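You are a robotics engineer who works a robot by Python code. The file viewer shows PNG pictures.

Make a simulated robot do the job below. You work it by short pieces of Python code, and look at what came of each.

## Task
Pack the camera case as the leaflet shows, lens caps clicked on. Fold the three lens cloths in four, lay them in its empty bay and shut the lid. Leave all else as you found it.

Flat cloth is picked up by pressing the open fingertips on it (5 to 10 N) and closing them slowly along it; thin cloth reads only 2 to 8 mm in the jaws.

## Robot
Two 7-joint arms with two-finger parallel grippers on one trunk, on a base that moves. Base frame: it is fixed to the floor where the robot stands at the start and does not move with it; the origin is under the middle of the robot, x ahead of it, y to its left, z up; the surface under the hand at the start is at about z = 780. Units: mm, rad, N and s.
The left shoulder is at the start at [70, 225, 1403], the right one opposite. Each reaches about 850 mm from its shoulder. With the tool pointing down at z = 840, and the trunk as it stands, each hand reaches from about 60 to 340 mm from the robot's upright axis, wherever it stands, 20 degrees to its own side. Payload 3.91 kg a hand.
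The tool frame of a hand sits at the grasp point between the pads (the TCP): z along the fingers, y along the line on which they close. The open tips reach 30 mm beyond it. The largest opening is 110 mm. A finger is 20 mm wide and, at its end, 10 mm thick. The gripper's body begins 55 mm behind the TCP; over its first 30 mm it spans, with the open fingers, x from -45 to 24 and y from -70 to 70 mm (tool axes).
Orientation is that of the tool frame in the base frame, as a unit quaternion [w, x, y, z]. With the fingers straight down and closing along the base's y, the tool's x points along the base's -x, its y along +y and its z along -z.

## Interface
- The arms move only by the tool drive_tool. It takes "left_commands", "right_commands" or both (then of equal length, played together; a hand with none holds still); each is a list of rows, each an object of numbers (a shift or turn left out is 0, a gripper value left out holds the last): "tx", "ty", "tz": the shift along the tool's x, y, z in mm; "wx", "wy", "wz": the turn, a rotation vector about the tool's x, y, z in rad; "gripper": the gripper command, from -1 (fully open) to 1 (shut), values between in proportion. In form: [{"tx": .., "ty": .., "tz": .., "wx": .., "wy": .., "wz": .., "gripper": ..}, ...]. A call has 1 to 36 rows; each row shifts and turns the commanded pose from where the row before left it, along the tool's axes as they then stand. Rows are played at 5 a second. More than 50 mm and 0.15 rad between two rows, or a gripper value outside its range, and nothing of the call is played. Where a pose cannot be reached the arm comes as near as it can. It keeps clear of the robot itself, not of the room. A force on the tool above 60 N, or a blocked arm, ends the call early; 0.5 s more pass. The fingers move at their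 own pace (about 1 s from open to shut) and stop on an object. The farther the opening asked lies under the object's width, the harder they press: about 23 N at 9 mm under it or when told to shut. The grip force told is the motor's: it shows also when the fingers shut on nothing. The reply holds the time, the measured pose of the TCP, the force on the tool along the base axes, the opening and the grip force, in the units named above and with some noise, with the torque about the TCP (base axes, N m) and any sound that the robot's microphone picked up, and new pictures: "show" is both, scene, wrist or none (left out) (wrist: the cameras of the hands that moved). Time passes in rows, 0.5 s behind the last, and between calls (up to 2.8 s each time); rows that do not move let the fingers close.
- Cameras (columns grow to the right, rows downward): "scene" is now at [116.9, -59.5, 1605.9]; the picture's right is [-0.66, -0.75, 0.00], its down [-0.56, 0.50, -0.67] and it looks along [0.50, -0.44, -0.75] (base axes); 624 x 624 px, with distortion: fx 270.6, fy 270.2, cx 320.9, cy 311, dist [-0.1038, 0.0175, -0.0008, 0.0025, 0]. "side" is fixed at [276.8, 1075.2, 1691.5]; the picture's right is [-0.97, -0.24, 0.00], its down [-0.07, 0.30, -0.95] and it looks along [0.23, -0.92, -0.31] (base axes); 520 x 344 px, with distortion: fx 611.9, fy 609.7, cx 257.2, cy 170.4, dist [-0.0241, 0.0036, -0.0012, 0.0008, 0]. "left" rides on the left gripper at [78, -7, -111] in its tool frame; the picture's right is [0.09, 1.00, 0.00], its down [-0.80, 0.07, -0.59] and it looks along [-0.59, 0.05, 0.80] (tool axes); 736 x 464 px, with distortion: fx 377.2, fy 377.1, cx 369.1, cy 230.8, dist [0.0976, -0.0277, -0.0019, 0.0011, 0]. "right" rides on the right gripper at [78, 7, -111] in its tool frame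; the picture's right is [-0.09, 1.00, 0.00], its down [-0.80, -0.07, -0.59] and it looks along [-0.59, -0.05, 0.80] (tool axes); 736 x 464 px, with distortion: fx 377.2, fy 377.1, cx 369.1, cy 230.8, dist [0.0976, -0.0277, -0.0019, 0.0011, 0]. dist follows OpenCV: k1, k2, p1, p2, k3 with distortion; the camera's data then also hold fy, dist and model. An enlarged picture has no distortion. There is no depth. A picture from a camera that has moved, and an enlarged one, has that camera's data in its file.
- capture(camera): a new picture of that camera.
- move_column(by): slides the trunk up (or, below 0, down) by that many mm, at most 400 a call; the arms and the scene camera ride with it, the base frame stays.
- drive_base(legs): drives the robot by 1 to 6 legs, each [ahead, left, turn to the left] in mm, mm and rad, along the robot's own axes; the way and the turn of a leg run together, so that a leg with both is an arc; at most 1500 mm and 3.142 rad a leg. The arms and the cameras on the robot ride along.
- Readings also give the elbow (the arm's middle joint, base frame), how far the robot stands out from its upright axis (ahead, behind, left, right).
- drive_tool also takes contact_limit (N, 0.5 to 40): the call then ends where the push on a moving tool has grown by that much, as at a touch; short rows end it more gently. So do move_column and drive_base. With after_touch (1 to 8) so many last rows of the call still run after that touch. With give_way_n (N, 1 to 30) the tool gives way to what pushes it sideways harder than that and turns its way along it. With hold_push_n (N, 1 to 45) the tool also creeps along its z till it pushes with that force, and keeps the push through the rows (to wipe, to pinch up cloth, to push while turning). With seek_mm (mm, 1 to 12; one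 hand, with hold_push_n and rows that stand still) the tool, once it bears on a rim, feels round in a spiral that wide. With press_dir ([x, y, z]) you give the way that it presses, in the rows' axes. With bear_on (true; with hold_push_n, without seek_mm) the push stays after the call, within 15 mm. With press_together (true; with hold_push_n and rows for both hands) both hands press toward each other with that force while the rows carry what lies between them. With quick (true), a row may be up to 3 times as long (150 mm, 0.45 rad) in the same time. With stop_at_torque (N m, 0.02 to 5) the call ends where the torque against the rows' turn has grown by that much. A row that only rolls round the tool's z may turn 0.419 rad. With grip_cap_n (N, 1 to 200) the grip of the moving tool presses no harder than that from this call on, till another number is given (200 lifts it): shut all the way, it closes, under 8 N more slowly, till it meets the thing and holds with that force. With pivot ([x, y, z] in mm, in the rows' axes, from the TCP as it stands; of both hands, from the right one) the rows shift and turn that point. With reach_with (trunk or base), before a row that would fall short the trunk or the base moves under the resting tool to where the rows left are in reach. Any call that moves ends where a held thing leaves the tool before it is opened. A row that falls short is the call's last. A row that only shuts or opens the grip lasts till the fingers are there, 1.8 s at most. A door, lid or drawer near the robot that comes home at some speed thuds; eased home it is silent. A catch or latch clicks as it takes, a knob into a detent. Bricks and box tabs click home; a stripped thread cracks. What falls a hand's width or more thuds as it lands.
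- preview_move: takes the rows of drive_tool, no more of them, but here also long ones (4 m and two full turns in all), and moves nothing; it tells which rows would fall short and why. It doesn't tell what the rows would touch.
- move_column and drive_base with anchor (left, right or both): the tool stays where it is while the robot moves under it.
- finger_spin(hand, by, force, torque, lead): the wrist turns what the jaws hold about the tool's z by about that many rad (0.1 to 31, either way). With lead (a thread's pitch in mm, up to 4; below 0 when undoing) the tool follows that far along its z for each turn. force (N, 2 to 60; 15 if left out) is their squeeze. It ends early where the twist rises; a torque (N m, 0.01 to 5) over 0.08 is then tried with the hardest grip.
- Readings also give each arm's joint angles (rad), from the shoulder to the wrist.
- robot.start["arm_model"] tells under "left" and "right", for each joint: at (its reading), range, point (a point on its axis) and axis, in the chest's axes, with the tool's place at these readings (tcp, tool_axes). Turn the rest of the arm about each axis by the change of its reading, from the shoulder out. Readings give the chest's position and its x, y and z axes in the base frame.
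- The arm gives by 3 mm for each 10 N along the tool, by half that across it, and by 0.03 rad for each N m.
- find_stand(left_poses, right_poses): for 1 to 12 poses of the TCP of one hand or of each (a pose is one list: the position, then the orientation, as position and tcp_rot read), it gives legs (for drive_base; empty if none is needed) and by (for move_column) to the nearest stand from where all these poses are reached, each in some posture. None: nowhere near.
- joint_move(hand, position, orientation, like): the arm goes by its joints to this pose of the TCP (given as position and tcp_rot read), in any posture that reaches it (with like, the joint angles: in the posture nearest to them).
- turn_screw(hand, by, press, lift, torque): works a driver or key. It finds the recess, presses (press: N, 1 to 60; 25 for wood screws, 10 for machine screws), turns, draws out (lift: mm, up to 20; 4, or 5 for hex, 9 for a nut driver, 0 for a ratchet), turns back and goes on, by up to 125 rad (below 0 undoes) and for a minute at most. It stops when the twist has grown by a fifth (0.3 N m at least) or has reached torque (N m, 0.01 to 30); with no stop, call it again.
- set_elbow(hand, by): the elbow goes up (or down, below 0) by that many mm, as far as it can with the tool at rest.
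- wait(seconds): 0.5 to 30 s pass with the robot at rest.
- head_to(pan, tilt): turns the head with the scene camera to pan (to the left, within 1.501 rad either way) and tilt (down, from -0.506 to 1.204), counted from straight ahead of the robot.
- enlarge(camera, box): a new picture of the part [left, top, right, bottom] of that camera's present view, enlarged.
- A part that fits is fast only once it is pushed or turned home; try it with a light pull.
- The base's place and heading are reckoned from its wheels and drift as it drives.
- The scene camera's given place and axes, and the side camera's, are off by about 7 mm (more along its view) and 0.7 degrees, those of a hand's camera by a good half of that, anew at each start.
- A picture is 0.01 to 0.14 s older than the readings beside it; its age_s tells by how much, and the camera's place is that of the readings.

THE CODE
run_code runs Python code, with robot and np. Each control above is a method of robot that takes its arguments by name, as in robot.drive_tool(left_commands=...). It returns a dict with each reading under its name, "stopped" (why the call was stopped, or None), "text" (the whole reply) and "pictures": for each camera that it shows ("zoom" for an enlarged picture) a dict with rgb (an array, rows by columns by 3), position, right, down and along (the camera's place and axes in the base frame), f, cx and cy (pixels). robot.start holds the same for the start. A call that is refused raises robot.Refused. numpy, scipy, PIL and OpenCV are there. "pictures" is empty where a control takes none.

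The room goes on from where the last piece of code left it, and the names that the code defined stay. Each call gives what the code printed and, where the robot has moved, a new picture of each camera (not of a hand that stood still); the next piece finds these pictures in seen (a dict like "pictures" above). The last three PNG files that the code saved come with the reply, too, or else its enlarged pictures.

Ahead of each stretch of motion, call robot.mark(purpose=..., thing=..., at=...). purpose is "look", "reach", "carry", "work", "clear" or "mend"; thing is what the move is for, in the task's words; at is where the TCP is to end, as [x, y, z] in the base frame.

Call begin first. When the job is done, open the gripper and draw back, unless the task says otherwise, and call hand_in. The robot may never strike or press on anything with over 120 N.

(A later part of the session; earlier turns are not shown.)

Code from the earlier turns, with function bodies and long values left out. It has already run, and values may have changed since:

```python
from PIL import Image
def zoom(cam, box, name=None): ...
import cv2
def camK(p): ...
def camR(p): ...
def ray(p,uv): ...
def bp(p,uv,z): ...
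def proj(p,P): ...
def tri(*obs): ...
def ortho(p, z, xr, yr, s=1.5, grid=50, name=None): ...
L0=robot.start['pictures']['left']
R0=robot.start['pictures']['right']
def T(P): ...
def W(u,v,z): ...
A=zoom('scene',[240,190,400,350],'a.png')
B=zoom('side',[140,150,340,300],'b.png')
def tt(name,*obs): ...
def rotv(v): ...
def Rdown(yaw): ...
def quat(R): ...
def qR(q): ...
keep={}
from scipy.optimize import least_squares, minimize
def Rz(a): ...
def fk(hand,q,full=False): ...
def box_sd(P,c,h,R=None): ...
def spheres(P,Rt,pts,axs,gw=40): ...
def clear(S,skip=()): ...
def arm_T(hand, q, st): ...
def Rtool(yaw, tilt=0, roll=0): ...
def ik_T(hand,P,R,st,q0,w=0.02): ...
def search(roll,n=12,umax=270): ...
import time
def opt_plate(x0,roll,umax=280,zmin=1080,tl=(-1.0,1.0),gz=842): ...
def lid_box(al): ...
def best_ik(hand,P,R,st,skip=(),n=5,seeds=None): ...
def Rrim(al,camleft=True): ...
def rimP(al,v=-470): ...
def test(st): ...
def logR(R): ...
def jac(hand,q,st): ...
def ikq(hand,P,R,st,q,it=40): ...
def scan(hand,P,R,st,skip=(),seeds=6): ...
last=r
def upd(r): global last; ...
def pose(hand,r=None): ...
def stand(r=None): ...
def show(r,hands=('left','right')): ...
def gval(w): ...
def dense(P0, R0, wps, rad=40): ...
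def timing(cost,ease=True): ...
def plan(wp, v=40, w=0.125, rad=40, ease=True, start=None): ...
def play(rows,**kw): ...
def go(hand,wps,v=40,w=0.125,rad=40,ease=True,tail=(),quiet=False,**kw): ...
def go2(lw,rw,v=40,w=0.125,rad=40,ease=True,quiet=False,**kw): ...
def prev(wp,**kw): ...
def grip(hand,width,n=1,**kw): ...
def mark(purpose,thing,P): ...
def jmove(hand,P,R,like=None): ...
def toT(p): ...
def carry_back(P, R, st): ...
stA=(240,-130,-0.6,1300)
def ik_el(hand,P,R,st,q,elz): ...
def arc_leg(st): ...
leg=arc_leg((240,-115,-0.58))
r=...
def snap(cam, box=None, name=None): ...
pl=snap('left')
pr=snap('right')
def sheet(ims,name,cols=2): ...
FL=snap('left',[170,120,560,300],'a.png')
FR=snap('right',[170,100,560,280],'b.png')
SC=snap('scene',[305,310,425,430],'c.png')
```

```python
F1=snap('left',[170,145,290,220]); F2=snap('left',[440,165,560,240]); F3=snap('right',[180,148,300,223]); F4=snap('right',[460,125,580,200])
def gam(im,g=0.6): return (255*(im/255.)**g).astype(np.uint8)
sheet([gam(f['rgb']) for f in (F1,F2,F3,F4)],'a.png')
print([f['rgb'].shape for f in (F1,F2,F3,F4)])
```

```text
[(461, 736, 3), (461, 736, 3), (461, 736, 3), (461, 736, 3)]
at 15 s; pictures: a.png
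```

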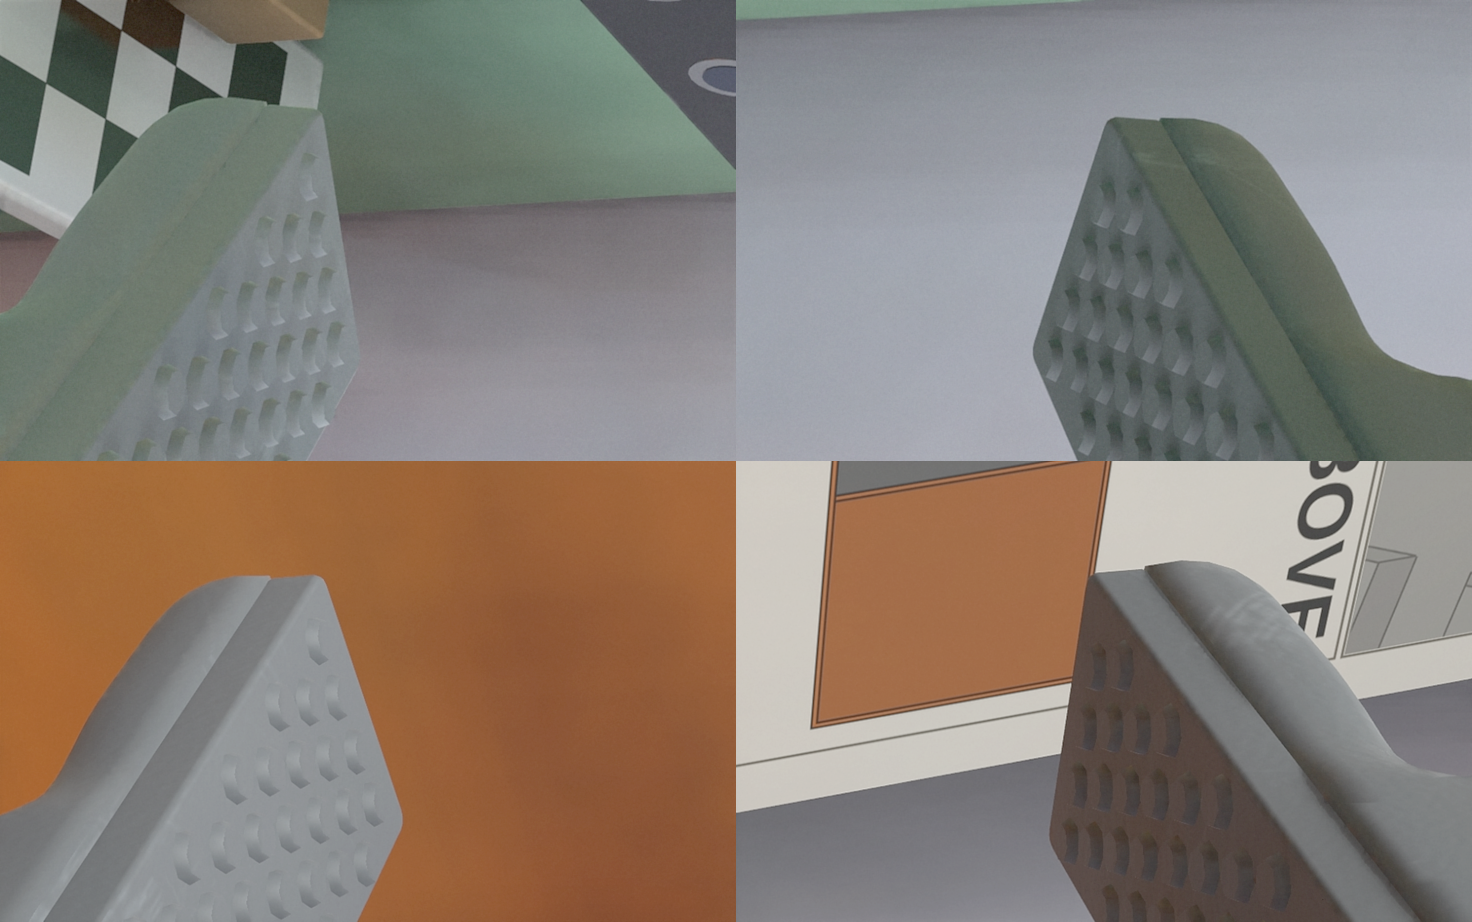

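```python
La=snap('left',[40,0,380,215]); Ra=snap('right',[250,0,590,300]); Rb=snap('right',[0,0,300,300])
Sa=snap('scene',[255,230,405,380],'b.png'); Sb=snap('scene',[375,200,495,320],'c.png')
sheet([gam(La['rgb'],0.8),Ra['rgb'],Rb['rgb'],gam(keep['R0_foam']['rgb'],0.8)],'a.png')
print(La['rgb'].shape,Ra['rgb'].shape,Rb['rgb'].shape,keep['R0_foam']['rgb'].shape)
```

```text
(461, 736, 3) (461, 736, 3) (461, 736, 3) (461, 736, 3)
at 15 s; pictures: b.png, c.png, a.png
```

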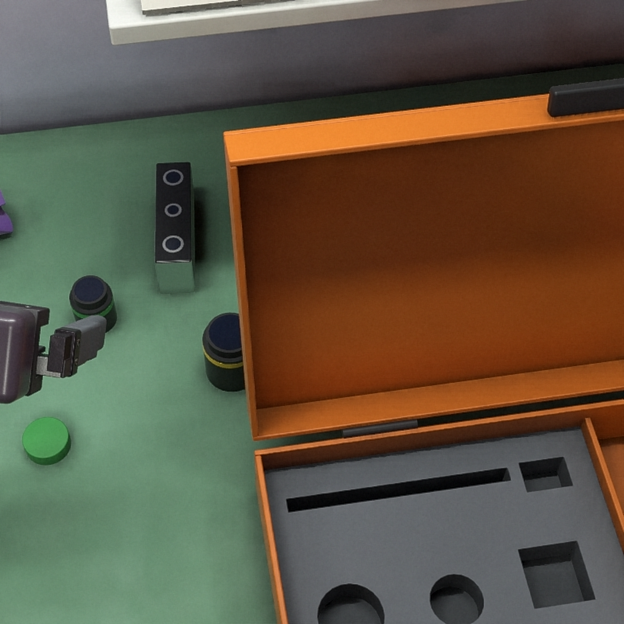

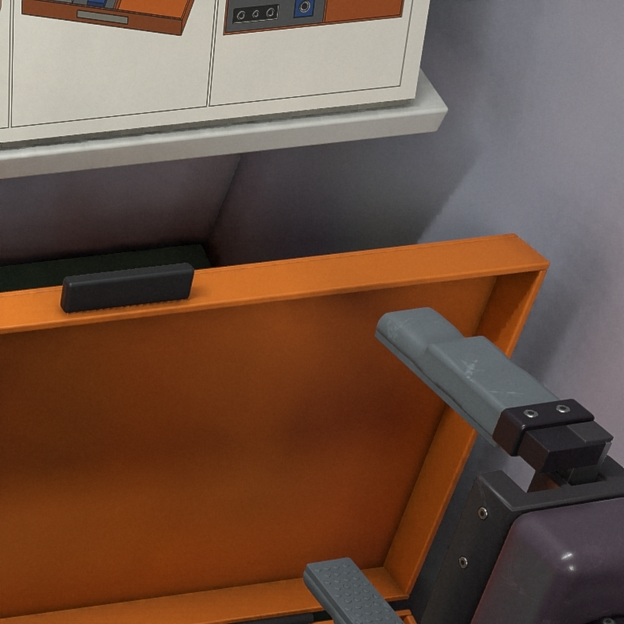

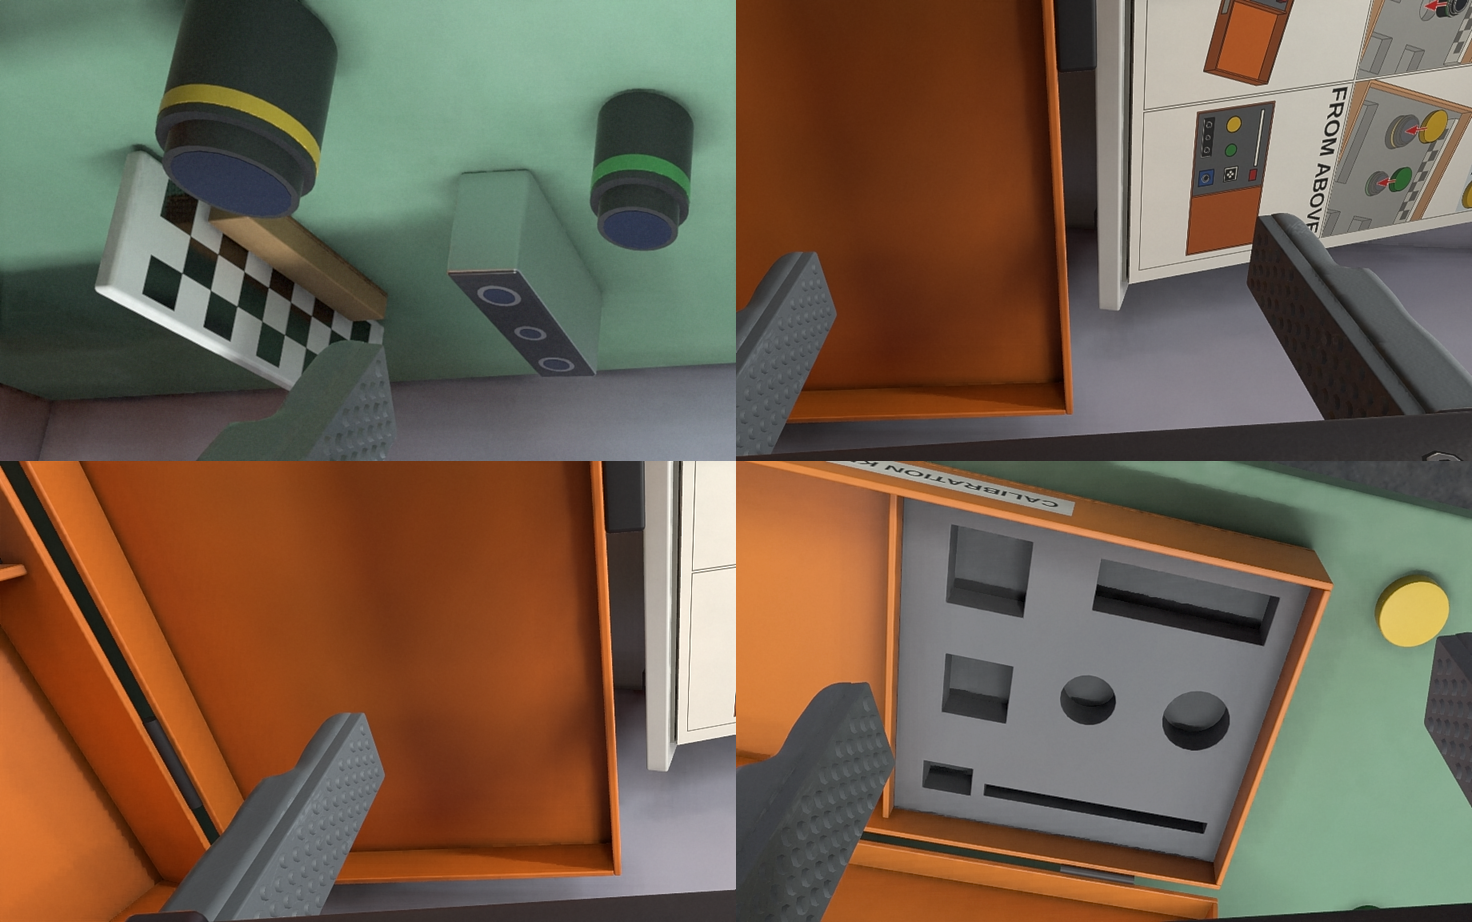

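```python
# nominal mounts from the start picture
MOUNT={}
for h,p in (('left',L0),('right',R0)):
    P=np.array(robot.start[h+'_position']); R=qR(robot.start[h+'_tcp_rot'])
    MOUNT[h]=(R.T@(p['position']-P), R.T@camR(p).T)
    print(h,MOUNT[h][0].round(2),MOUNT[h][1].T.round(4))
def handof(p):
    t,Rm=MOUNT[p['cam']]; R=camR(p).T@Rm.T; return p['position']-R@t,R
def old(p,cam):
    p=toT(p); p['cam']=cam; p['ep']=0; return p
EPOCH=1
OB=[]   # (picture, name or fixed 3D fn, uv, sigma px)
def add(p,sig=1.5,**pts):
    p.setdefault('ep',EPOCH)
    for k,uv in pts.items(): OB.append((p,k,np.array(uv,float),sig))
FO=[]
def addf(p,hp,loc,uv,sig=1.5):
    p.setdefault('ep',EPOCH); FO.append((p,hp,np.array(loc,float),np.array(uv,float),sig))
for f,y,a,b in ((F1,-1,(322,108),(361,362)),(F2,1,(374,115),(295,352)),(F3,-1,(323,112),(404,361)),(F4,1,(353,112),(311,379))):
    addf(f,handof(f),(1,y*54.95,30),a,2.5); addf(f,handof(f),(-1,y*54.95,30),b,2.5)
addf(Sb,handof(Ra),(1,-54.95,30),(304,567),3); addf(Sb,handof(Ra),(-1,-54.95,30),(349,557),3)
sf=old(keep['SD_fing'][0],'side'); addf(sf,keep['SD_fing'][1],(1,-54.95,30),(189,305),3); addf(sf,keep['SD_fing'][1],(-1,-54.95,30),(177,287),3)
add(SC,slotBL=(99,203),slotFL=(100,220),slotBR=(369,166),slotFR=(373,181),redBL=(384,159),redBR=(439,152),redFL=(393,195),redFR=(449,187),cubeBL=(383,265),cubeBR=(455,255),cubeFL=(403,338),cubeFR=(477,327),blueBL=(417,399),blueBR=(501,386),blueFL=(442,488),blueFR=(528,475),barBL=(148,468),barBR=(350,436),barFL=(158,532),barFR=(366,499),caseBL=(60,145),caseFL=(124,570),holeY=(177.5,347.5),holeG=(307.5,328))
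rf=old(keep['R0_foam'],'right'); o=np.array([736,461])
add(rf,**{k:np.array(v)-o for k,v in dict(blueFR=(951,524),blueFL=(1033,541),blueBR=(946,602),blueBL=(1024,617),barFR=(1101,559),barFL=(1280,597),barBR=(1092,610),barBL=(1265,645),cubeFR=(946,653),cubeFL=(1013,666),cubeBR=(942,712),cubeBL=(1007,723),redFR=(923,761),redFL=(973,768),redBR=(922,787),redBL=(971,795),slotFR=(985,785),slotBR=(984,796),slotFL=(1207,823),slotBL=(1205,833),caseFL=(1333,585),caseBL=(1220,889),holeY=(1196,720.5),holeG=(1088,699.5)).items()})
add(Sa,bar3=(173,177),bar2=(173,210),bar1=(173,244),lensG=(90,292),capG=(46,438),lidTLi=(229,165),lidTLo=(224,131),lidBL=(253,439),caseBL=(255,452),shelfFL=(109,27),shelfFLb=(113,45))
add(Sa,3,lensY=(228,329))
add(Sb,lidTRi=(550,264),lidTRo=(515,234),shelfFR=(447,109),shelfFRb=(438,130),leafBR=(416,99),frameBR=(402,86))
add(La,bar1=(499,296),bar2=(530,333),bar3=(556,365),lensG=(638,229)); add(La,3,lensY=(231,184))
add(Ra,lidTRi=(337,414),shelfFR=(383,308),shelfFRb=(364,309),leafBR=(393,283),frameBR=(403,271))
sp=old(keep['SD_plate'],'side'); add(sp,bar3=(116,186),bar2=(156,202),bar1=(198,219),lensY=(361,222),lensG=(176,287))
Bo=old(B,'side'); add(Bo,lidTLo=(265,150),lidTLi=(286,154),shelfFL=(186,141),shelfFLb=(186,153),shelfFR=(369,38),lidBL=(326,320),caseBL=(330,329),lidTRi=(436,55))
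Ao=old(A,'scene'); add(Ao,shelfFL=(102,287),shelfFR=(556,165),lidTLo=(193,334),lidTLi=(208,350),lidBL=(243,553),caseBL=(247,563),bar2=(143,428),bar3=(136,408),bar1=(149,449),lensG=(96,491),lensY=(205,495),capG=(88,599),leafBR=(539,164))
CAL={c:np.zeros(6) for c in ('left','right','scene','side')}; EP={0:np.zeros(3)}; PADX=9.0; PT={}
SIG={'left':(0.004,3),'right':(0.004,3),'scene':(0.007,5),'side':(0.007,5)}
def epx(e,X,Rm=None):
    Rr=Rz(e[2]); return Rr@(X-[500,-200,0])+[500+e[0],-200+e[1],0], Rr
def cal(p,CALx=None,EPx=None):
    c=(CALx or CAL)[p['cam']]; Rc=camR(p).T; q=dict(p)
    pos=p['position']+Rc@c[3:]; Rc=Rc@rotv(c[:3]); e=(EPx or EP).get(p.get('ep',EPOCH))
    if e is not None: pos,Rr=epx(e,pos); Rc=Rr@Rc
    q['position']=pos; q['right'],q['down'],q['along']=Rc.T; return q
def BA(verbose=True):
    global PADX
    names=sorted({o[1] for o in OB if sum(1 for x in OB if x[1]==o[1])>1}); ix={n:i for i,n in enumerate(names)}
    X0=np.array([PT[n] if n in PT else tri(*[(cal(o[0]),o[2]) for o in OB if o[1]==n])[0] for n in names])
    pics={id(o[0]):o[0] for o in OB}; pics.update({id(o[0]):o[0] for o in FO}); cams=list(CAL); eps=list(EP)
    grp={k:[o for o in OB if id(o[0])==k and o[1] in ix] for k in pics}
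    def un(x):
        C={c:x[6*i:6*i+6]*[.01,.01,.01,1,1,1] for i,c in enumerate(cams)}; E={e:x[24+3*i:27+3*i]*[1,1,.01] for i,e in enumerate(eps)}; k=24+3*len(eps)
        return C,E,x[k],x[k+1:].reshape(-1,3)
    def f(x,det=False):
        C,E,px,X=un(x); res=[]; lab=[]; cp={k:cal(p,C,E) for k,p in pics.items()}
        for k,g in grp.items():
            if not g: continue
            sg=np.array([np.hypot(o[3],0.4*cp[k]['f']/np.linalg.norm(X0[ix[o[1]]]-cp[k]['position'])) for o in g])[:,None]
            res.append(((proj(cp[k],X[[ix[o[1]] for o in g]])-[o[2] for o in g])/sg).ravel()); lab+=[(o[0]['cam'],o[0]['ep'],o[1]) for o in g]
        for p,hp,loc,uv,sg in FO:
            Xf=hp[0]+hp[1]@(loc*[px,1,1])
            if p['ep'] in E: Xf=epx(E[p['ep']],Xf)[0]
            res.append((proj(cp[id(p)],Xf)[0]-uv)/sg); lab.append((p['cam'],p['ep'],'finger'))
        if det: return np.concatenate(res).reshape(-1,2),lab
        for c in cams: res.append(C[c]/np.repeat(SIG[c],3))
        for e in eps: res.append(E[e]/[10,10,0.02])
        return np.concatenate(res)
    x0=np.r_[np.concatenate([CAL[c]/[.01,.01,.01,1,1,1] for c in cams]),np.concatenate([EP[e]/[1,1,.01] for e in eps]),PADX,X0.ravel()]
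    s=least_squares(f,x0,loss='soft_l1',f_scale=2,max_nfev=15)
    C,E,PADX,X=un(s.x); CAL.update(C); EP.update(E); PT.update({n:X[i] for n,i in ix.items()})
    rs,lab=f(s.x,True); m=np.linalg.norm(rs,axis=1)
    print('rms',np.sqrt((m**2).mean()).round(2),'worst',[(lab[i],round(m[i],1)) for i in np.argsort(-m)[:6]])
    for c in cams: print(c,np.degrees(CAL[c][:3]).round(2),CAL[c][3:].round(1))
    print({e:v.round(3) for e,v in EP.items()},'padx',round(PADX,2))
    if verbose: print('  '.join(f'{n}{PT[n].round(1)}' for n in names))
t0=time.time(); BA(); print(time.time()-t0)
```

```text
left [  77.82   -7.1  -111.64] [[ 0.0889  0.996  -0.0011]
 [-0.8003  0.0707 -0.5954]
 [-0.5929  0.0538  0.8034]]
right [  79.02    6.12 -109.73] [[-0.0879  0.9961 -0.0001]
 [-0.8002 -0.0706 -0.5956]
 [-0.5933 -0.0523  0.8033]]
rms 2.95 worst [(('left', 1, 'finger'), np.float64(18.9)), (('left', 1, 'finger'), np.float64(15.2)), (('left', 1, 'lensG'), np.float64(6.8)), (('right', 1, 'leafBR'), np.float64(4.7)), (('right', 1, 'shelfFR'), np.float64(4.5)), (('left', 1, 'finger'), np.float64(4.5))]
left [-0.79 -2.45  1.16] [10.  -6.8  3.4]
right [ 0.02 -0.2   0.12] [-0.5  2.2  5.5]
scene [-0.01 -0.82  0.03] [ 6.9  1.8 -3.1]
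side [-0.39  0.15  0.04] [-0.1 -0.5 -0.3]
{0: array([ 2.553, -1.814,  0.008])} padx 9.8
bar1[ 874.9 -144.5  823.6]  bar2[ 907.5 -147.6  823.9]  bar3[ 939.3 -150.   824.9]  barBL[ 514.9 -205.1  817.8]  barBR[ 519.1 -306.5  809.5]  barFL[ 485.7 -205.5  817.3]  barFR[ 488.4 -306.7  812.2]  blueBL[ 533.4 -344.5  805.9]  blueBR[ 536.4 -390.3  799.5]  blueFL[ 489.1 -345.1  807.1]  blueFR[ 491.6 -390.5  799.8]  capG[735.4 -41.7 795.6]  caseBL[ 681.4 -183.9  841.5]  caseFL[ 467.3 -186.3  838. ]  cubeBL[ 606.6 -346.   803.4]  cubeBR[ 609.  -387.2  799.2]  cubeFL[ 566.7 -346.9  802.2]  cubeFR[ 569.1 -388.1  797. ]  frameBR[ 859.7 -553.1 1073.2]  holeG[ 576.9 -298.3  807. ]  holeY[ 574.1 -229.7  811.8]  leafBR[ 851.3 -559.  1069.9]  lensG[840.9 -78.3 822. ]  lensY[ 783.9 -178.7  832.8]  lidBL[ 686.5 -184.   851.2]  lidTLi[ 743.2 -185.4 1053.3]  lidTLo[ 770.3 -183.4 1050.8]  lidTRi[ 746.9 -583.5 1056.8]  redBL[ 669.3 -363.2  800.6]  redBR[ 671.2 -396.3  797.4]  redFL[ 648.8 -363.9  797.1]  redFR[ 650.2 -396.7  796.1]  shelfFL[ 844.6 -128.2 1064.5]  shelfFLb[ 845.3 -126.8 1052.1]  shelfFR[ 850.7 -577.8 1063.6]  shelfFRb[ 854.1 -581.1 1048. ]  slotBL[ 658.  -200.8  813.1]  slotBR[ 665.2 -353.5  803.5]  slotFL[ 649.8 -200.6  810.9]  slotFR[ 656.3 -353.7  802.8]
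2.332472324371338
at 15 s; pictures: none, as the robot has not moved
```

```python
for p in (pl,FL,F1,F2,La,pr,FR,F3,F4,Ra,Rb,SC,Sa,Sb,rf,old(R0,'right')):
    print(p['cam'],p['position'].round(1),p['right'].round(4),p['along'].round(4),p['f'],p['cx'],p['cy'],p['rgb'].shape)
for p,hp,loc,uv,sg in FO:
    print(p['cam'],loc,uv,proj(p,hp[0]+hp[1]@(loc*[9,1,1]))[0].round(1))
```

```text
left [618.2   7.8 969.5] [ 0.238   0.9697 -0.0539] [ 0.9411 -0.244  -0.2339] 377.2 369.1 230.8 (464, 736, 3)
left [618.2   7.8 969.5] [ 0.238   0.9697 -0.0539] [ 0.9411 -0.244  -0.2339] 728.5 375.9 269.6 (461, 736, 3)
left [618.2   7.8 969.5] [ 0.238   0.9697 -0.0539] [ 0.9411 -0.244  -0.2339] 2331.0 1211.8 524.9 (461, 736, 3)
left [618.2   7.8 969.5] [ 0.238   0.9697 -0.0539] [ 0.9411 -0.244  -0.2339] 2333.5 -426.6 403.7 (461, 736, 3)
left [618.2   7.8 969.5] [ 0.238   0.9697 -0.0539] [ 0.9411 -0.244  -0.2339] 832.8 701.3 492.8 (461, 736, 3)
right [ 508.6 -369.2 1122.9] [ 0.2996 -0.0752  0.951 ] [ 0.7775 -0.5586 -0.2892] 377.2 369.1 230.8 (464, 736, 3)
right [ 508.6 -369.2 1122.9] [ 0.2996 -0.0752  0.951 ] [ 0.7775 -0.5586 -0.2892] 729.0 376.0 307.6 (461, 736, 3)
right [ 508.6 -369.2 1122.9] [ 0.2996 -0.0752  0.951 ] [ 0.7775 -0.5586 -0.2892] 2328.6 1151.4 506.7 (461, 736, 3)
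right [ 508.6 -369.2 1122.9] [ 0.2996 -0.0752  0.951 ] [ 0.7775 -0.5586 -0.2892] 2333.5 -543.1 644.7 (461, 736, 3)
right [ 508.6 -369.2 1122.9] [ 0.2996 -0.0752  0.951 ] [ 0.7775 -0.5586 -0.2892] 595.6 292.0 351.8 (461, 736, 3)
right [ 508.6 -369.2 1122.9] [ 0.2996 -0.0752  0.951 ] [ 0.7775 -0.5586 -0.2892] 595.8 576.2 351.8 (461, 736, 3)
scene [ 360.4 -154.2 1490.7] [-0.1378 -0.9905 -0.0002] [ 0.5325 -0.074  -0.8432] 1356.2 83.4 4.8 (624, 624, 3)
scene [ 360.4 -154.2 1490.7] [-0.1378 -0.9905 -0.0002] [ 0.5325 -0.074  -0.8432] 1105.1 274.4 337.0 (624, 624, 3)
scene [ 360.4 -154.2 1490.7] [-0.1378 -0.9905 -0.0002] [ 0.5325 -0.074  -0.8432] 1301.8 -261.1 571.9 (624, 624, 3)
right [ 341.5 -313.8 1231.4] [-0.2202  0.9754  0.0019] [ 0.5789  0.1322 -0.8046] 768.3 406.0 350.4 (461, 736, 3)
right [ 341.5 -313.8 1231.4] [-0.2202  0.9754  0.0019] [ 0.5789  0.1322 -0.8046] 377.2 369.1 230.8 (464, 736, 3)
left [  1.   -54.95  30.  ] [322. 108.] [384.8  24.5]
left [ -1.   -54.95  30.  ] [361. 362.] [416.2 263.7]
left [ 1.   54.95 30.  ] [374. 115.] [393.8  36.4]
left [-1.   54.95 30.  ] [295. 352.] [319.7 259. ]
right [  1.   -54.95  30.  ] [323. 112.] [340.2 167.4]
right [ -1.   -54.95  30.  ] [404. 361.] [413.8 389. ]
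right [ 1.   54.95 30.  ] [353. 112.] [302.3 171.9]
right [-1.   54.95 30.  ] [311. 379.] [269.3 410.7]
scene [  1.   -54.95  30.  ] [304. 567.] [300.6 563.4]
scene [ -1.   -54.95  30.  ] [349. 557.] [340.1 557. ]
side [  1.   -54.95  30.  ] [189. 305.] [191.2 313.4]
side [ -1.   -54.95  30.  ] [177. 287.] [179.6 301.1]
at 15 s; pictures: none, as the robot has not moved
```

```python
for h,sy in (('left',-1),('right',1)):
    t=np.array([78,7*sy,-111.]); al=-t/np.linalg.norm(t)
    print(al.round(4))
# level groups and refit
LEVEL={'foam':lambda n:n[-2:] in('BL','BR','FL','FR') and n[:3] in('slo','red','cub','blu','bar') or n.startswith('hole')}
ZFIX={}
def BA(verbose=True,nfev=60):
    global PADX
    names=sorted({o[1] for o in OB if sum(1 for x in OB if x[1]==o[1])>1}); ix={n:i for i,n in enumerate(names)}
    X0=np.array([PT[n] if n in PT else tri(*[(cal(o[0]),o[2]) for o in OB if o[1]==n])[0] for n in names])
    pics={id(o[0]):o[0] for o in OB}; pics.update({id(o[0]):o[0] for o in FO}); cams=list(CAL); eps=list(EP)
    grp={k:[o for o in OB if id(o[0])==k and o[1] in ix] for k in pics}
    lv=[[ix[n] for n in names if fn(n)] for fn in LEVEL.values()]
    def un(x):
        C={c:x[6*i:6*i+6]*[.01,.01,.01,1,1,1] for i,c in enumerate(cams)}; E={e:x[24+3*i:27+3*i]*[1,1,.01] for i,e in enumerate(eps)}; k=24+3*len(eps)
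        return C,E,x[k],x[k+1:].reshape(-1,3)
    def f(x,det=False):
        C,E,px,X=un(x); res=[]; lab=[]; cp={k:cal(p,C,E) for k,p in pics.items()}
        for k,g in grp.items():
            if not g: continue
            sg=np.array([np.hypot(o[3],0.5*cp[k]['f']/np.linalg.norm(X0[ix[o[1]]]-cp[k]['position'])) for o in g])[:,None]
            res.append(((proj(cp[k],X[[ix[o[1]] for o in g]])-[o[2] for o in g])/sg).ravel()); lab+=[(o[0]['cam'],o[0]['ep'],o[1]) for o in g]
        for p,hp,loc,uv,sg in FO:
            Xf=hp[0]+hp[1]@(loc*[px,1,1])
            if p['ep'] in E: Xf=epx(E[p['ep']],Xf)[0]
            res.append((proj(cp[id(p)],Xf)[0]-uv)/sg); lab.append((p['cam'],p['ep'],'finger'))
        if det: return np.concatenate(res).reshape(-1,2),lab
        for c in cams: res.append(C[c]/np.repeat(SIG[c],3))
        for e in eps: res.append(E[e]/[15,15,0.03])
        for l in lv:
            if l: res.append((X[l,2]-X[l,2].mean())/0.3)
        res.append([(px-9.5)/0.5]); res.append([(X[ix[n],2]-z)/0.5 for n,z in ZFIX.items() if n in ix])
        return np.concatenate(res)
    x0=np.r_[np.concatenate([CAL[c]/[.01,.01,.01,1,1,1] for c in cams]),np.concatenate([EP[e]/[1,1,.01] for e in eps]),PADX,X0.ravel()]
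    s=least_squares(f,x0,max_nfev=nfev,x_scale='jac')
    C,E,PADX,X=un(s.x); CAL.update(C); EP.update(E); PT.update({n:X[i] for n,i in ix.items()})
    rs,lab=f(s.x,True); m=np.linalg.norm(rs,axis=1)
    print('nfev',s.nfev,'rms',np.sqrt((m**2).mean()).round(2),'worst',[(lab[i],float(round(m[i],1))) for i in np.argsort(-m)[:8]])
    for c in cams: print(c,np.degrees(CAL[c][:3]).round(2),CAL[c][3:].round(1))
    print({e:v.round(3) for e,v in EP.items()},'padx',round(PADX,2))
    if verbose: print('  '.join(f'{n}{PT[n].round(1)}' for n in names))
for h,sy in (('left',-1),('right',1)): MOUNT[h]=(np.array([78,7*sy,-111.]),MOUNT[h][1])
for i,(p,hp,loc,uv,sg) in enumerate(FO):
    if p['cam'] in('left','right'): FO[i]=(p,handof(p),loc,uv,sg)
    elif p['cam']=='scene': FO[i]=(p,handof(Ra),loc,uv,sg)
CAL={c:np.zeros(6) for c in CAL}; EP={0:np.zeros(3)}; PT={}
BA()
```

```text
[-0.5742  0.0515  0.8171]
[-0.5742 -0.0515  0.8171]
nfev 5 rms 0.5 worst [(('scene', 0, 'lidTLi'), 2.0), (('scene', 1, 'finger'), 1.5), (('side', 0, 'finger'), 1.4), (('scene', 1, 'lidTLi'), 1.4), (('scene', 1, 'lensG'), 1.2), (('side', 0, 'lidTLi'), 1.0), (('scene', 1, 'lensY'), 0.9), (('side', 0, 'shelfFR'), 0.9)]
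left [ 0.06 -0.02  0.13] [ 2.6 -5.8  3. ]
right [-0.29 -0.14 -0.09] [-1.5 -0.1  5.9]
scene [-0.12 -0.61 -0.11] [ 0.1 -0.8 -4.2]
side [-0.55  0.07 -0.15] [-0.4 -4.1  1.8]
{0: array([3.845, 1.848, 0.01 ])} padx 9.62
bar1[ 876.4 -138.8  823. ]  bar2[ 909.2 -141.7  822.9]  bar3[ 941.3 -144.   823.5]  barBL[ 518.8 -201.4  809.6]  barBR[ 521.  -303.4  809.6]  barFL[ 489.  -202.   809.6]  barFR[ 490.9 -304.2  809.6]  blueBL[ 534.3 -340.8  809.6]  blueBR[ 535.3 -384.7  809.6]  blueFL[ 490.5 -341.8  809.6]  blueFR[ 491.3 -385.2  809.6]  capG[742.6 -33.  786.2]  caseBL[ 686.8 -179.4  835.4]  caseFL[ 470.8 -182.1  827.8]  cubeBL[ 606.  -341.4  809.6]  cubeBR[ 606.8 -381.2  809.6]  cubeFL[ 566.  -342.3  809.6]  cubeFR[ 566.7 -381.7  809.6]  frameBR[ 869.6 -555.3 1068.9]  holeG[ 577.8 -294.7  809.6]  holeY[ 576.7 -226.3  809.6]  leafBR[ 865.6 -563.  1063.2]  lensG[842.8 -73.4 821.3]  lensY[ 784.4 -171.3  833.6]  lidBL[ 690.6 -178.2  847.1]  lidTLi[ 748.  -178.8 1050.8]  lidTLo[ 776.  -177.6 1047.6]  lidTRi[ 757.4 -588.9 1050.9]  redBL[ 666.7 -357.6  809.6]  redBR[ 667.1 -389.4  809.6]  redFL[ 644.8 -357.7  809.5]  redFR[ 645.9 -389.5  809.6]  shelfFL[ 849.4 -121.  1062.2]  shelfFLb[ 850.8 -121.4 1047.6]  shelfFR[ 863.1 -581.3 1057.6]  shelfFRb[ 863.2 -583.1 1043.9]  slotBL[ 661.7 -196.7  809.6]  slotBR[ 664.3 -348.6  809.6]  slotFL[ 652.2 -196.7  809.5]  slotFR[ 655.2 -348.8  809.6]
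at 15 s; pictures: none, as the robot has not moved
```

```python
add(La,pk1=(143,294),pk2=(174,311),pk3=(150,255),pk4=(183,273),pk5=(203,326),pk6=(229,342),pk7=(256,355),pk8=(277,368))
add(sp,pk1=(371,139),pk2=(353,133),pk3=(371,161),pk4=(353,155),pk5=(334,127),pk6=(315,120),pk7=(297,113),pk8=(279,107))
BA(False); print({k:v.round(1) for k,v in PT.items() if k.startswith('pk')})
def on_plane(p,uv,n,d):
    o,r_=ray(cal(p),uv); n=np.array(n,float); return (o+r_*(d-o@n)/(r_@n)).round(1)
def onz(p,uv,z): return on_plane(p,uv,(0,0,1),z)
vpl=np.mean([PT[f'pk{i}'][1] for i in range(1,5)])
print('side',[on_plane(sp,uv,(0,1,0),vpl) for uv in [(193,77),(388,133),(194,153),(389,216)]])
print('left',[on_plane(La,uv,(0,1,0),vpl) for uv in [(110,293),(163,163),(384,323)]], onz(La,(133,152),779), onz(La,(163,163),779))
print('rail',[onz(sp,uv,779) for uv in [(211,183),(329,221),(346,209)]],[onz(sp,uv,793) for uv in [(211,166),(329,201),(346,190),(228,154)]])
print('bar base',onz(La,(462,174),779),onz(La,(529,171),779),'top',onz(La,(448,272),823),onz(La,(520,271),823))
print('wall', onz(La,(50,400),779), onz(La,(730,362),779))
CY=0.018
Rc_=Rz(CY)
def CF(u,v,z): return np.array([686.8,-179.4,0])+Rc_@np.array([u,v,z])
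HG=CF(6.3,-290,839.5); AL0=np.radians(105.7)
rim0=CF(0,-290,0); rim0=np.array([754.7,-470,1050.8])
def lidpose(al,P0,R0_):
    Rr=rotv(Rc_@np.array([0,al-AL0,0])); return HG+Rr@(P0-HG),Rr@R0_
Rp0=Rc_@Rrim(AL0,True); Pp0=rim0-2*Rp0[:,1]-13*Rp0[:,2]
print(Pp0,[lidpose(np.radians(a),Pp0,Rp0)[0].round() for a in (90,70,50,0)])
st=stand(); q=np.array(last['right_joint angles'])
for a in (105.7,90,70,55,45):
    q,e=ikq('right',*lidpose(np.radians(a),Pp0,Rp0),st,q); aa=arm_T('right',q,st)
    print(a,q.round(2),round(e,1),aa[2][3].round(),{k:round(v) for k,v in clear(spheres(*aa),('lid',)).items() if v<90})
prev({'right':[(Pp0-40*Rp0[:,2],Rp0),(Pp0,Rp0)]+[lidpose(np.radians(a),Pp0,Rp0) for a in (95,85,75,65,55,48)]})
```

```text
nfev 4 rms 0.51 worst [(('scene', 0, 'lidTLi'), 2.1), (('side', 0, 'finger'), 1.4), (('scene', 1, 'lidTLi'), 1.4), (('scene', 1, 'lensG'), 1.3), (('scene', 1, 'finger'), 1.3), (('side', 0, 'lidTLi'), 1.0), (('side', 0, 'pk7'), 0.9), (('scene', 1, 'lensY'), 0.9)]
left [ 0.05 -0.14  0.11] [ 3.  -5.8  2.9]
right [-0.32 -0.22 -0.09] [-1.3 -0.2  5.9]
scene [-0.11 -0.57 -0.1 ] [-0.1 -1.1 -3.6]
side [-0.6   0.03 -0.12] [ 0.6 -5.1  2.5]
{0: array([3.991, 1.942, 0.011])} padx 9.62
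{'pk1': array([ 832.1, -252.8,  836.5]), 'pk2': array([ 845.6, -253.2,  836.5]), 'pk3': array([ 833.9, -255.8,  820. ]), 'pk4': array([ 846.6, -254.1,  820.6]), 'pk5': array([ 861.3, -255.9,  835. ]), 'pk6': array([ 876.7, -258.1,  834.7]), 'pk7': array([ 891.2, -258.4,  834.5]), 'pk8': array([ 905.5, -260. ,  834.3])}
side [array([ 966.6, -254. ,  841.5]), array([ 820.4, -254. ,  843.5]), array([ 967.5, -254. ,  788. ]), array([ 819.9, -254. ,  787.3])]
left [array([ 821.6, -254. ,  841.3]), array([ 829.4, -254. ,  785.6]), array([ 963.8, -254. ,  785.8])] [ 829.5 -269.5  779. ] [ 837.2 -263.8  779. ]
rail [array([ 945.1, -241.4,  779. ]), array([ 855.7, -241.5,  779. ]), array([ 855.2, -259.4,  779. ])] [array([ 942.5, -238.5,  793. ]), array([ 855.3, -241.2,  793. ]), array([ 854.2, -258.1,  793. ]), array([ 942.8, -256.8,  793. ])]
bar base [ 862.9 -152.6  779. ] [ 865.4 -126.6  779. ] top [ 856.6 -148.7  823. ] [ 859.8 -122.5  823. ]
wall [1062.7 -602.3  779. ] [1051.3  -90.3  779. ]
[ 741.64592145 -470.23499879 1052.3924223 ] [array([ 682., -471., 1056.]), array([ 609., -473., 1038.]), array([ 547., -474.,  995.]), array([ 482., -475.,  824.])]
105.7 [ 0.19  0.19 -0.29  1.78 -0.41 -0.51  1.94] 0.0 [ 218. -425. 1014.] {'rwall': 84}
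90 [-0.07  0.26 -0.24  1.9  -0.31 -0.12  1.86] 0.0 [ 145. -405. 1009.] {'rwall': 88}
70 [-0.28  0.28 -0.17  1.84 -0.25  0.47  1.78] 0.0 [  89. -377. 1017.] {'case': 87, 'rwall': 86}
55 [-0.31  0.26 -0.18  1.65 -0.24  0.93  1.72] 0.0 [  84. -370. 1018.] {'case': 33, 'table': 73, 'rwall': 86}
45 [-0.26  0.25 -0.21  1.45 -0.25  1.25  1.69] 0.0 [  99. -374. 1014.] {'case': 9, 'table': 24, 'rwall': 86}
13 rows: every row is in reach
at 15 s; pictures: scene, side
```

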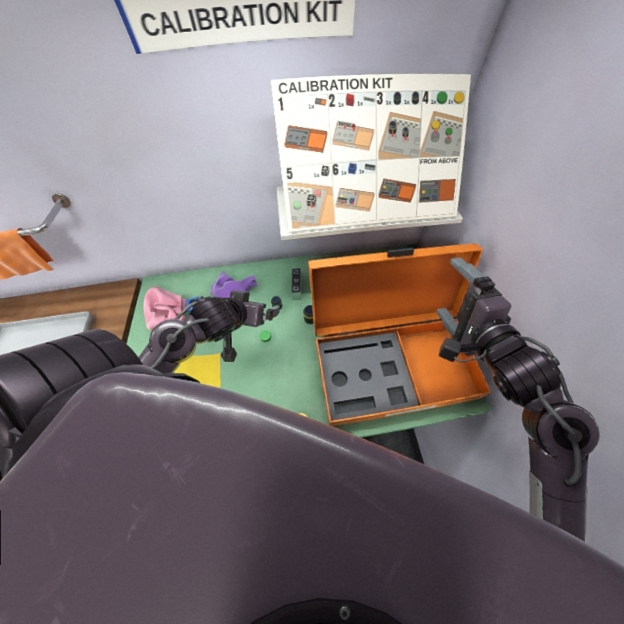

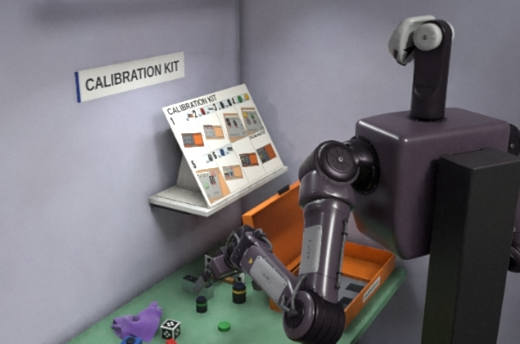

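```python
mark('reach','case lid',Pp0)
r=go('right',[(Pp0-32*Rp0[:,2],Rp0,32)],show='wrist')
def mountstat(r):
    for h in('left','right'):
        if h in r['pictures']:
            p=toT(r['pictures'][h]); P,R=pose(h,r); print('mount',h,(R.T@(p['position']-P)).round(2))
mountstat(r)
def draw(p,lines=(),pts=(),name=None,g=0.8,col=(0,255,255)):
    im=np.ascontiguousarray(gam(p['rgb'],g)); c=cal(p)
    for L in lines:
        L=np.array(L,float); X=np.concatenate([np.linspace(L[i],L[i+1],12) for i in range(len(L)-1)]); uv=proj(c,X)
        uv=uv[np.abs(uv).max(1)<5000]
        cv2.polylines(im,[np.round(uv*16).astype(np.int32)],False,col,1,cv2.LINE_AA,4)
    for x in pts:
        uv=proj(c,x)[0]
        if np.abs(uv).max()<5000: cv2.drawMarker(im,tuple(np.round(uv).astype(int).tolist()),(255,0,255),cv2.MARKER_CROSS,10,1)
    if name: Image.fromarray(im).save(name)
    return im
p=snap('right',[200,60,560,290]); draw(p,[[PT['lidTLi'],PT['lidTRi']]],name='a.png')
```

```text
t=16.6 stop=None
 right: P=[ 710.9 -470.2 1061.2] z=[ 0.962  0.011 -0.274] y=[0.273 0.008 0.962] F=[-0.6  0.5  1. ] w=31.8 gf=0.0 q=[ 0.1   0.22 -0.25  1.92 -0.45 -0.55  1.96] el=[ 191. -422. 1010.]
 stand=[ 242.2  -114.26   -0.56 1300.1 ] right joints allow a turn about the tool's z of: [1.222, -6.283]
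mount right [  77.12    5.27 -111.56]
at 17 s; pictures: scene, right, side, a.png
```

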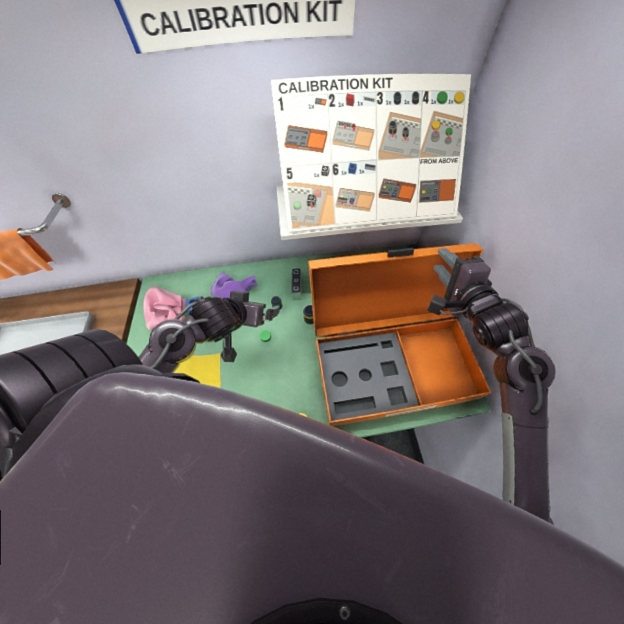

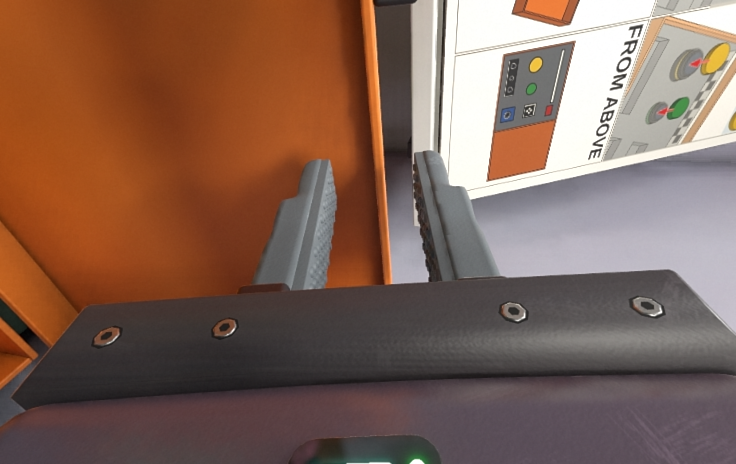

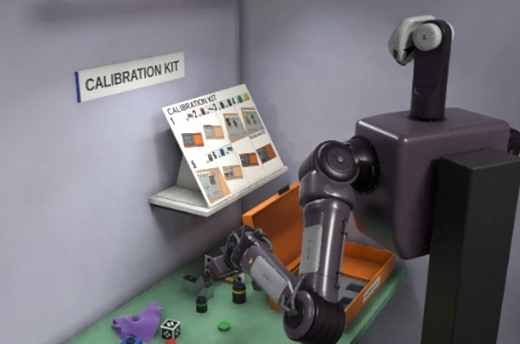

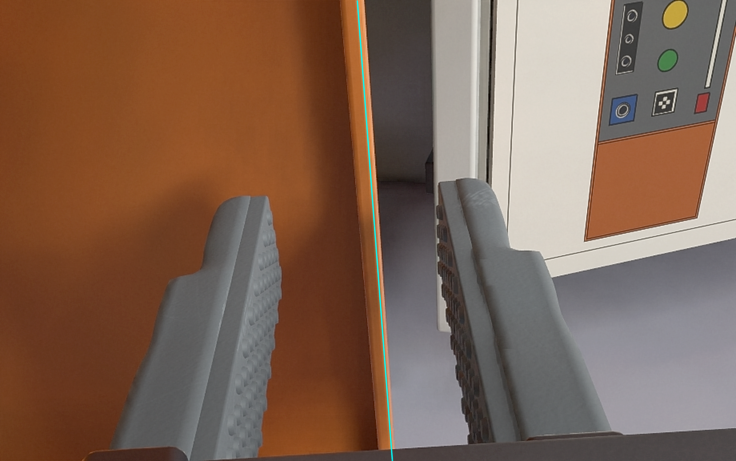

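```python
add(p,lidX=(0,0)); OB.pop()
Pp0=Pp0+1.5*Rp0[:,1]
r=go('right',[(Pp0,Rp0)],v=20,contact_limit=8)
if not r['stopped']:
    r=grip('right',0,grip_cap_n=25)
```

```text
t=18.9 stop=None
 right: P=[ 741.4 -470.7 1054.5] z=[ 0.963  0.021 -0.27 ] y=[0.27  0.004 0.963] F=[ 0.5 -1.   2.6] w=31.8 gf=0.1 q=[ 0.18  0.18 -0.28  1.8  -0.43 -0.52  1.93] el=[ 217. -423. 1012.]
 stand=[ 242.2  -114.26   -0.56 1300.1 ] right joints allow a turn about the tool's z of: [1.047, -6.283]
t=19.8 stop=None
 right: P=[ 742.  -471.4 1054.7] z=[ 0.964  0.021 -0.264] y=[0.264 0.005 0.965] F=[ 1.6 -1.1  4.1] w=3.8 gf=22.7 q=[ 0.18  0.18 -0.28  1.8  -0.42 -0.52  1.93] el=[ 217. -423. 1012.]
 stand=[ 242.2  -114.26   -0.56 1300.2 ] right joints allow a turn about the tool's z of: [1.047, -6.283]
at 20 s; pictures: scene, right, side
```

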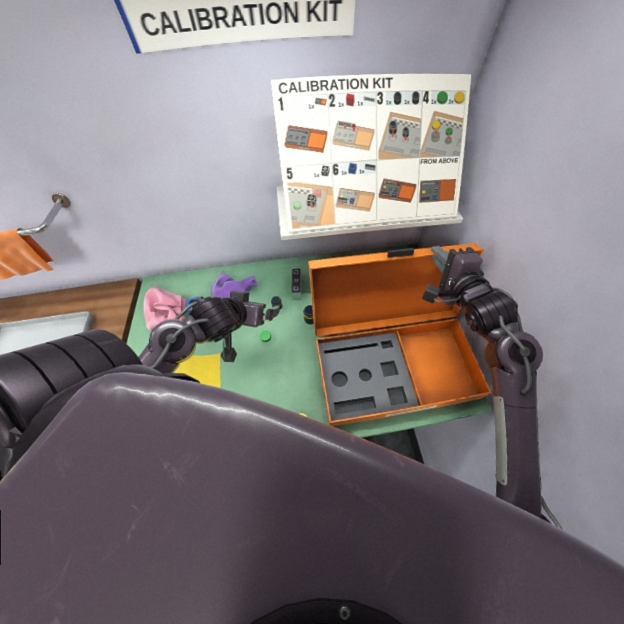

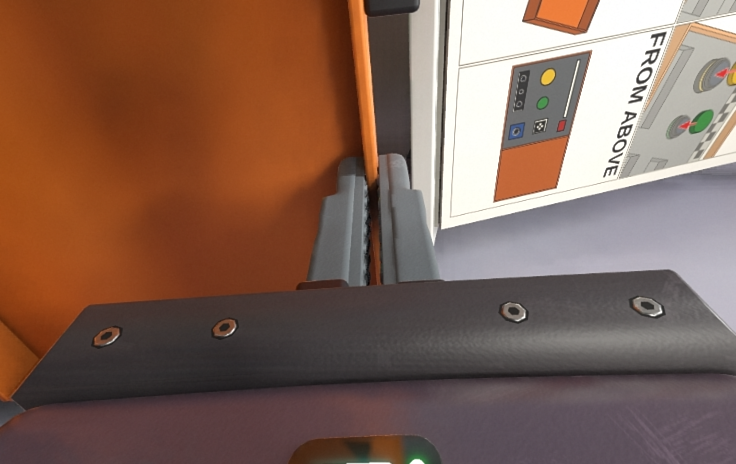

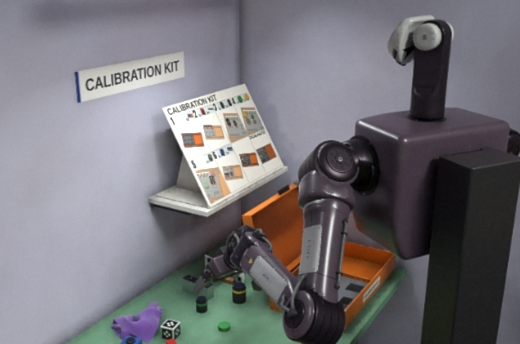

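```python
Pg0,Rg0=pose('right')
def lidway(a0,a1): 
    n=int(abs(a1-a0)/3)+1; return [lidpose(np.radians(a),Pg0,Rg0) for a in np.linspace(a0,a1,n+1)[1:]]
mark('work','case lid',lidpose(np.radians(55),Pg0,Rg0)[0])
r=go('right',lidway(105.7,80),v=18,rad=0,contact_limit=14)
print(lidpose(np.radians(80),Pg0,Rg0)[0])
F=np.linalg.norm(r['right_force'])
if not r['stopped'] and F<10:
    r=go('right',lidway(80,55),v=18,rad=0,contact_limit=14); print(lidpose(np.radians(55),Pg0,Rg0)[0])
Sc=snap('scene',[275,240,395,360],'a.png')
```

```text
t=24.2 stop=None
 right: P=[ 643.5 -473.4 1053.1] z=[0.983 0.022 0.184] y=[-0.184 -0.006  0.983] F=[ 0.6 -0.9  5.8] w=3.8 gf=23.1 q=[-0.21  0.25 -0.17  1.92 -0.31  0.17  1.8 ] el=[ 110. -383. 1011.]
 stand=[ 242.2  -114.26   -0.56 1299.9 ] right joints allow a turn about the tool's z of: [1.396, -5.411]
[ 644.35735122 -473.18124638 1052.32553229]
t=28.5 stop=None
 right: P=[ 557.6 -475.  1010.8] z=[0.813 0.02  0.581] y=[-0.581 -0.011  0.814] F=[-3.1 -3.5 10.5] w=3.8 gf=23.1 q=[-0.32  0.25 -0.14  1.66 -0.31  0.94  1.69] el=[  84. -366. 1017.]
 stand=[ 242.2  -114.26   -0.56 1299.9 ] right joints allow a turn about the tool's z of: [1.745, -5.585]
[ 559.48873125 -474.70904654 1009.55409835]
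at 28 s; pictures: scene, right, side, a.png
```

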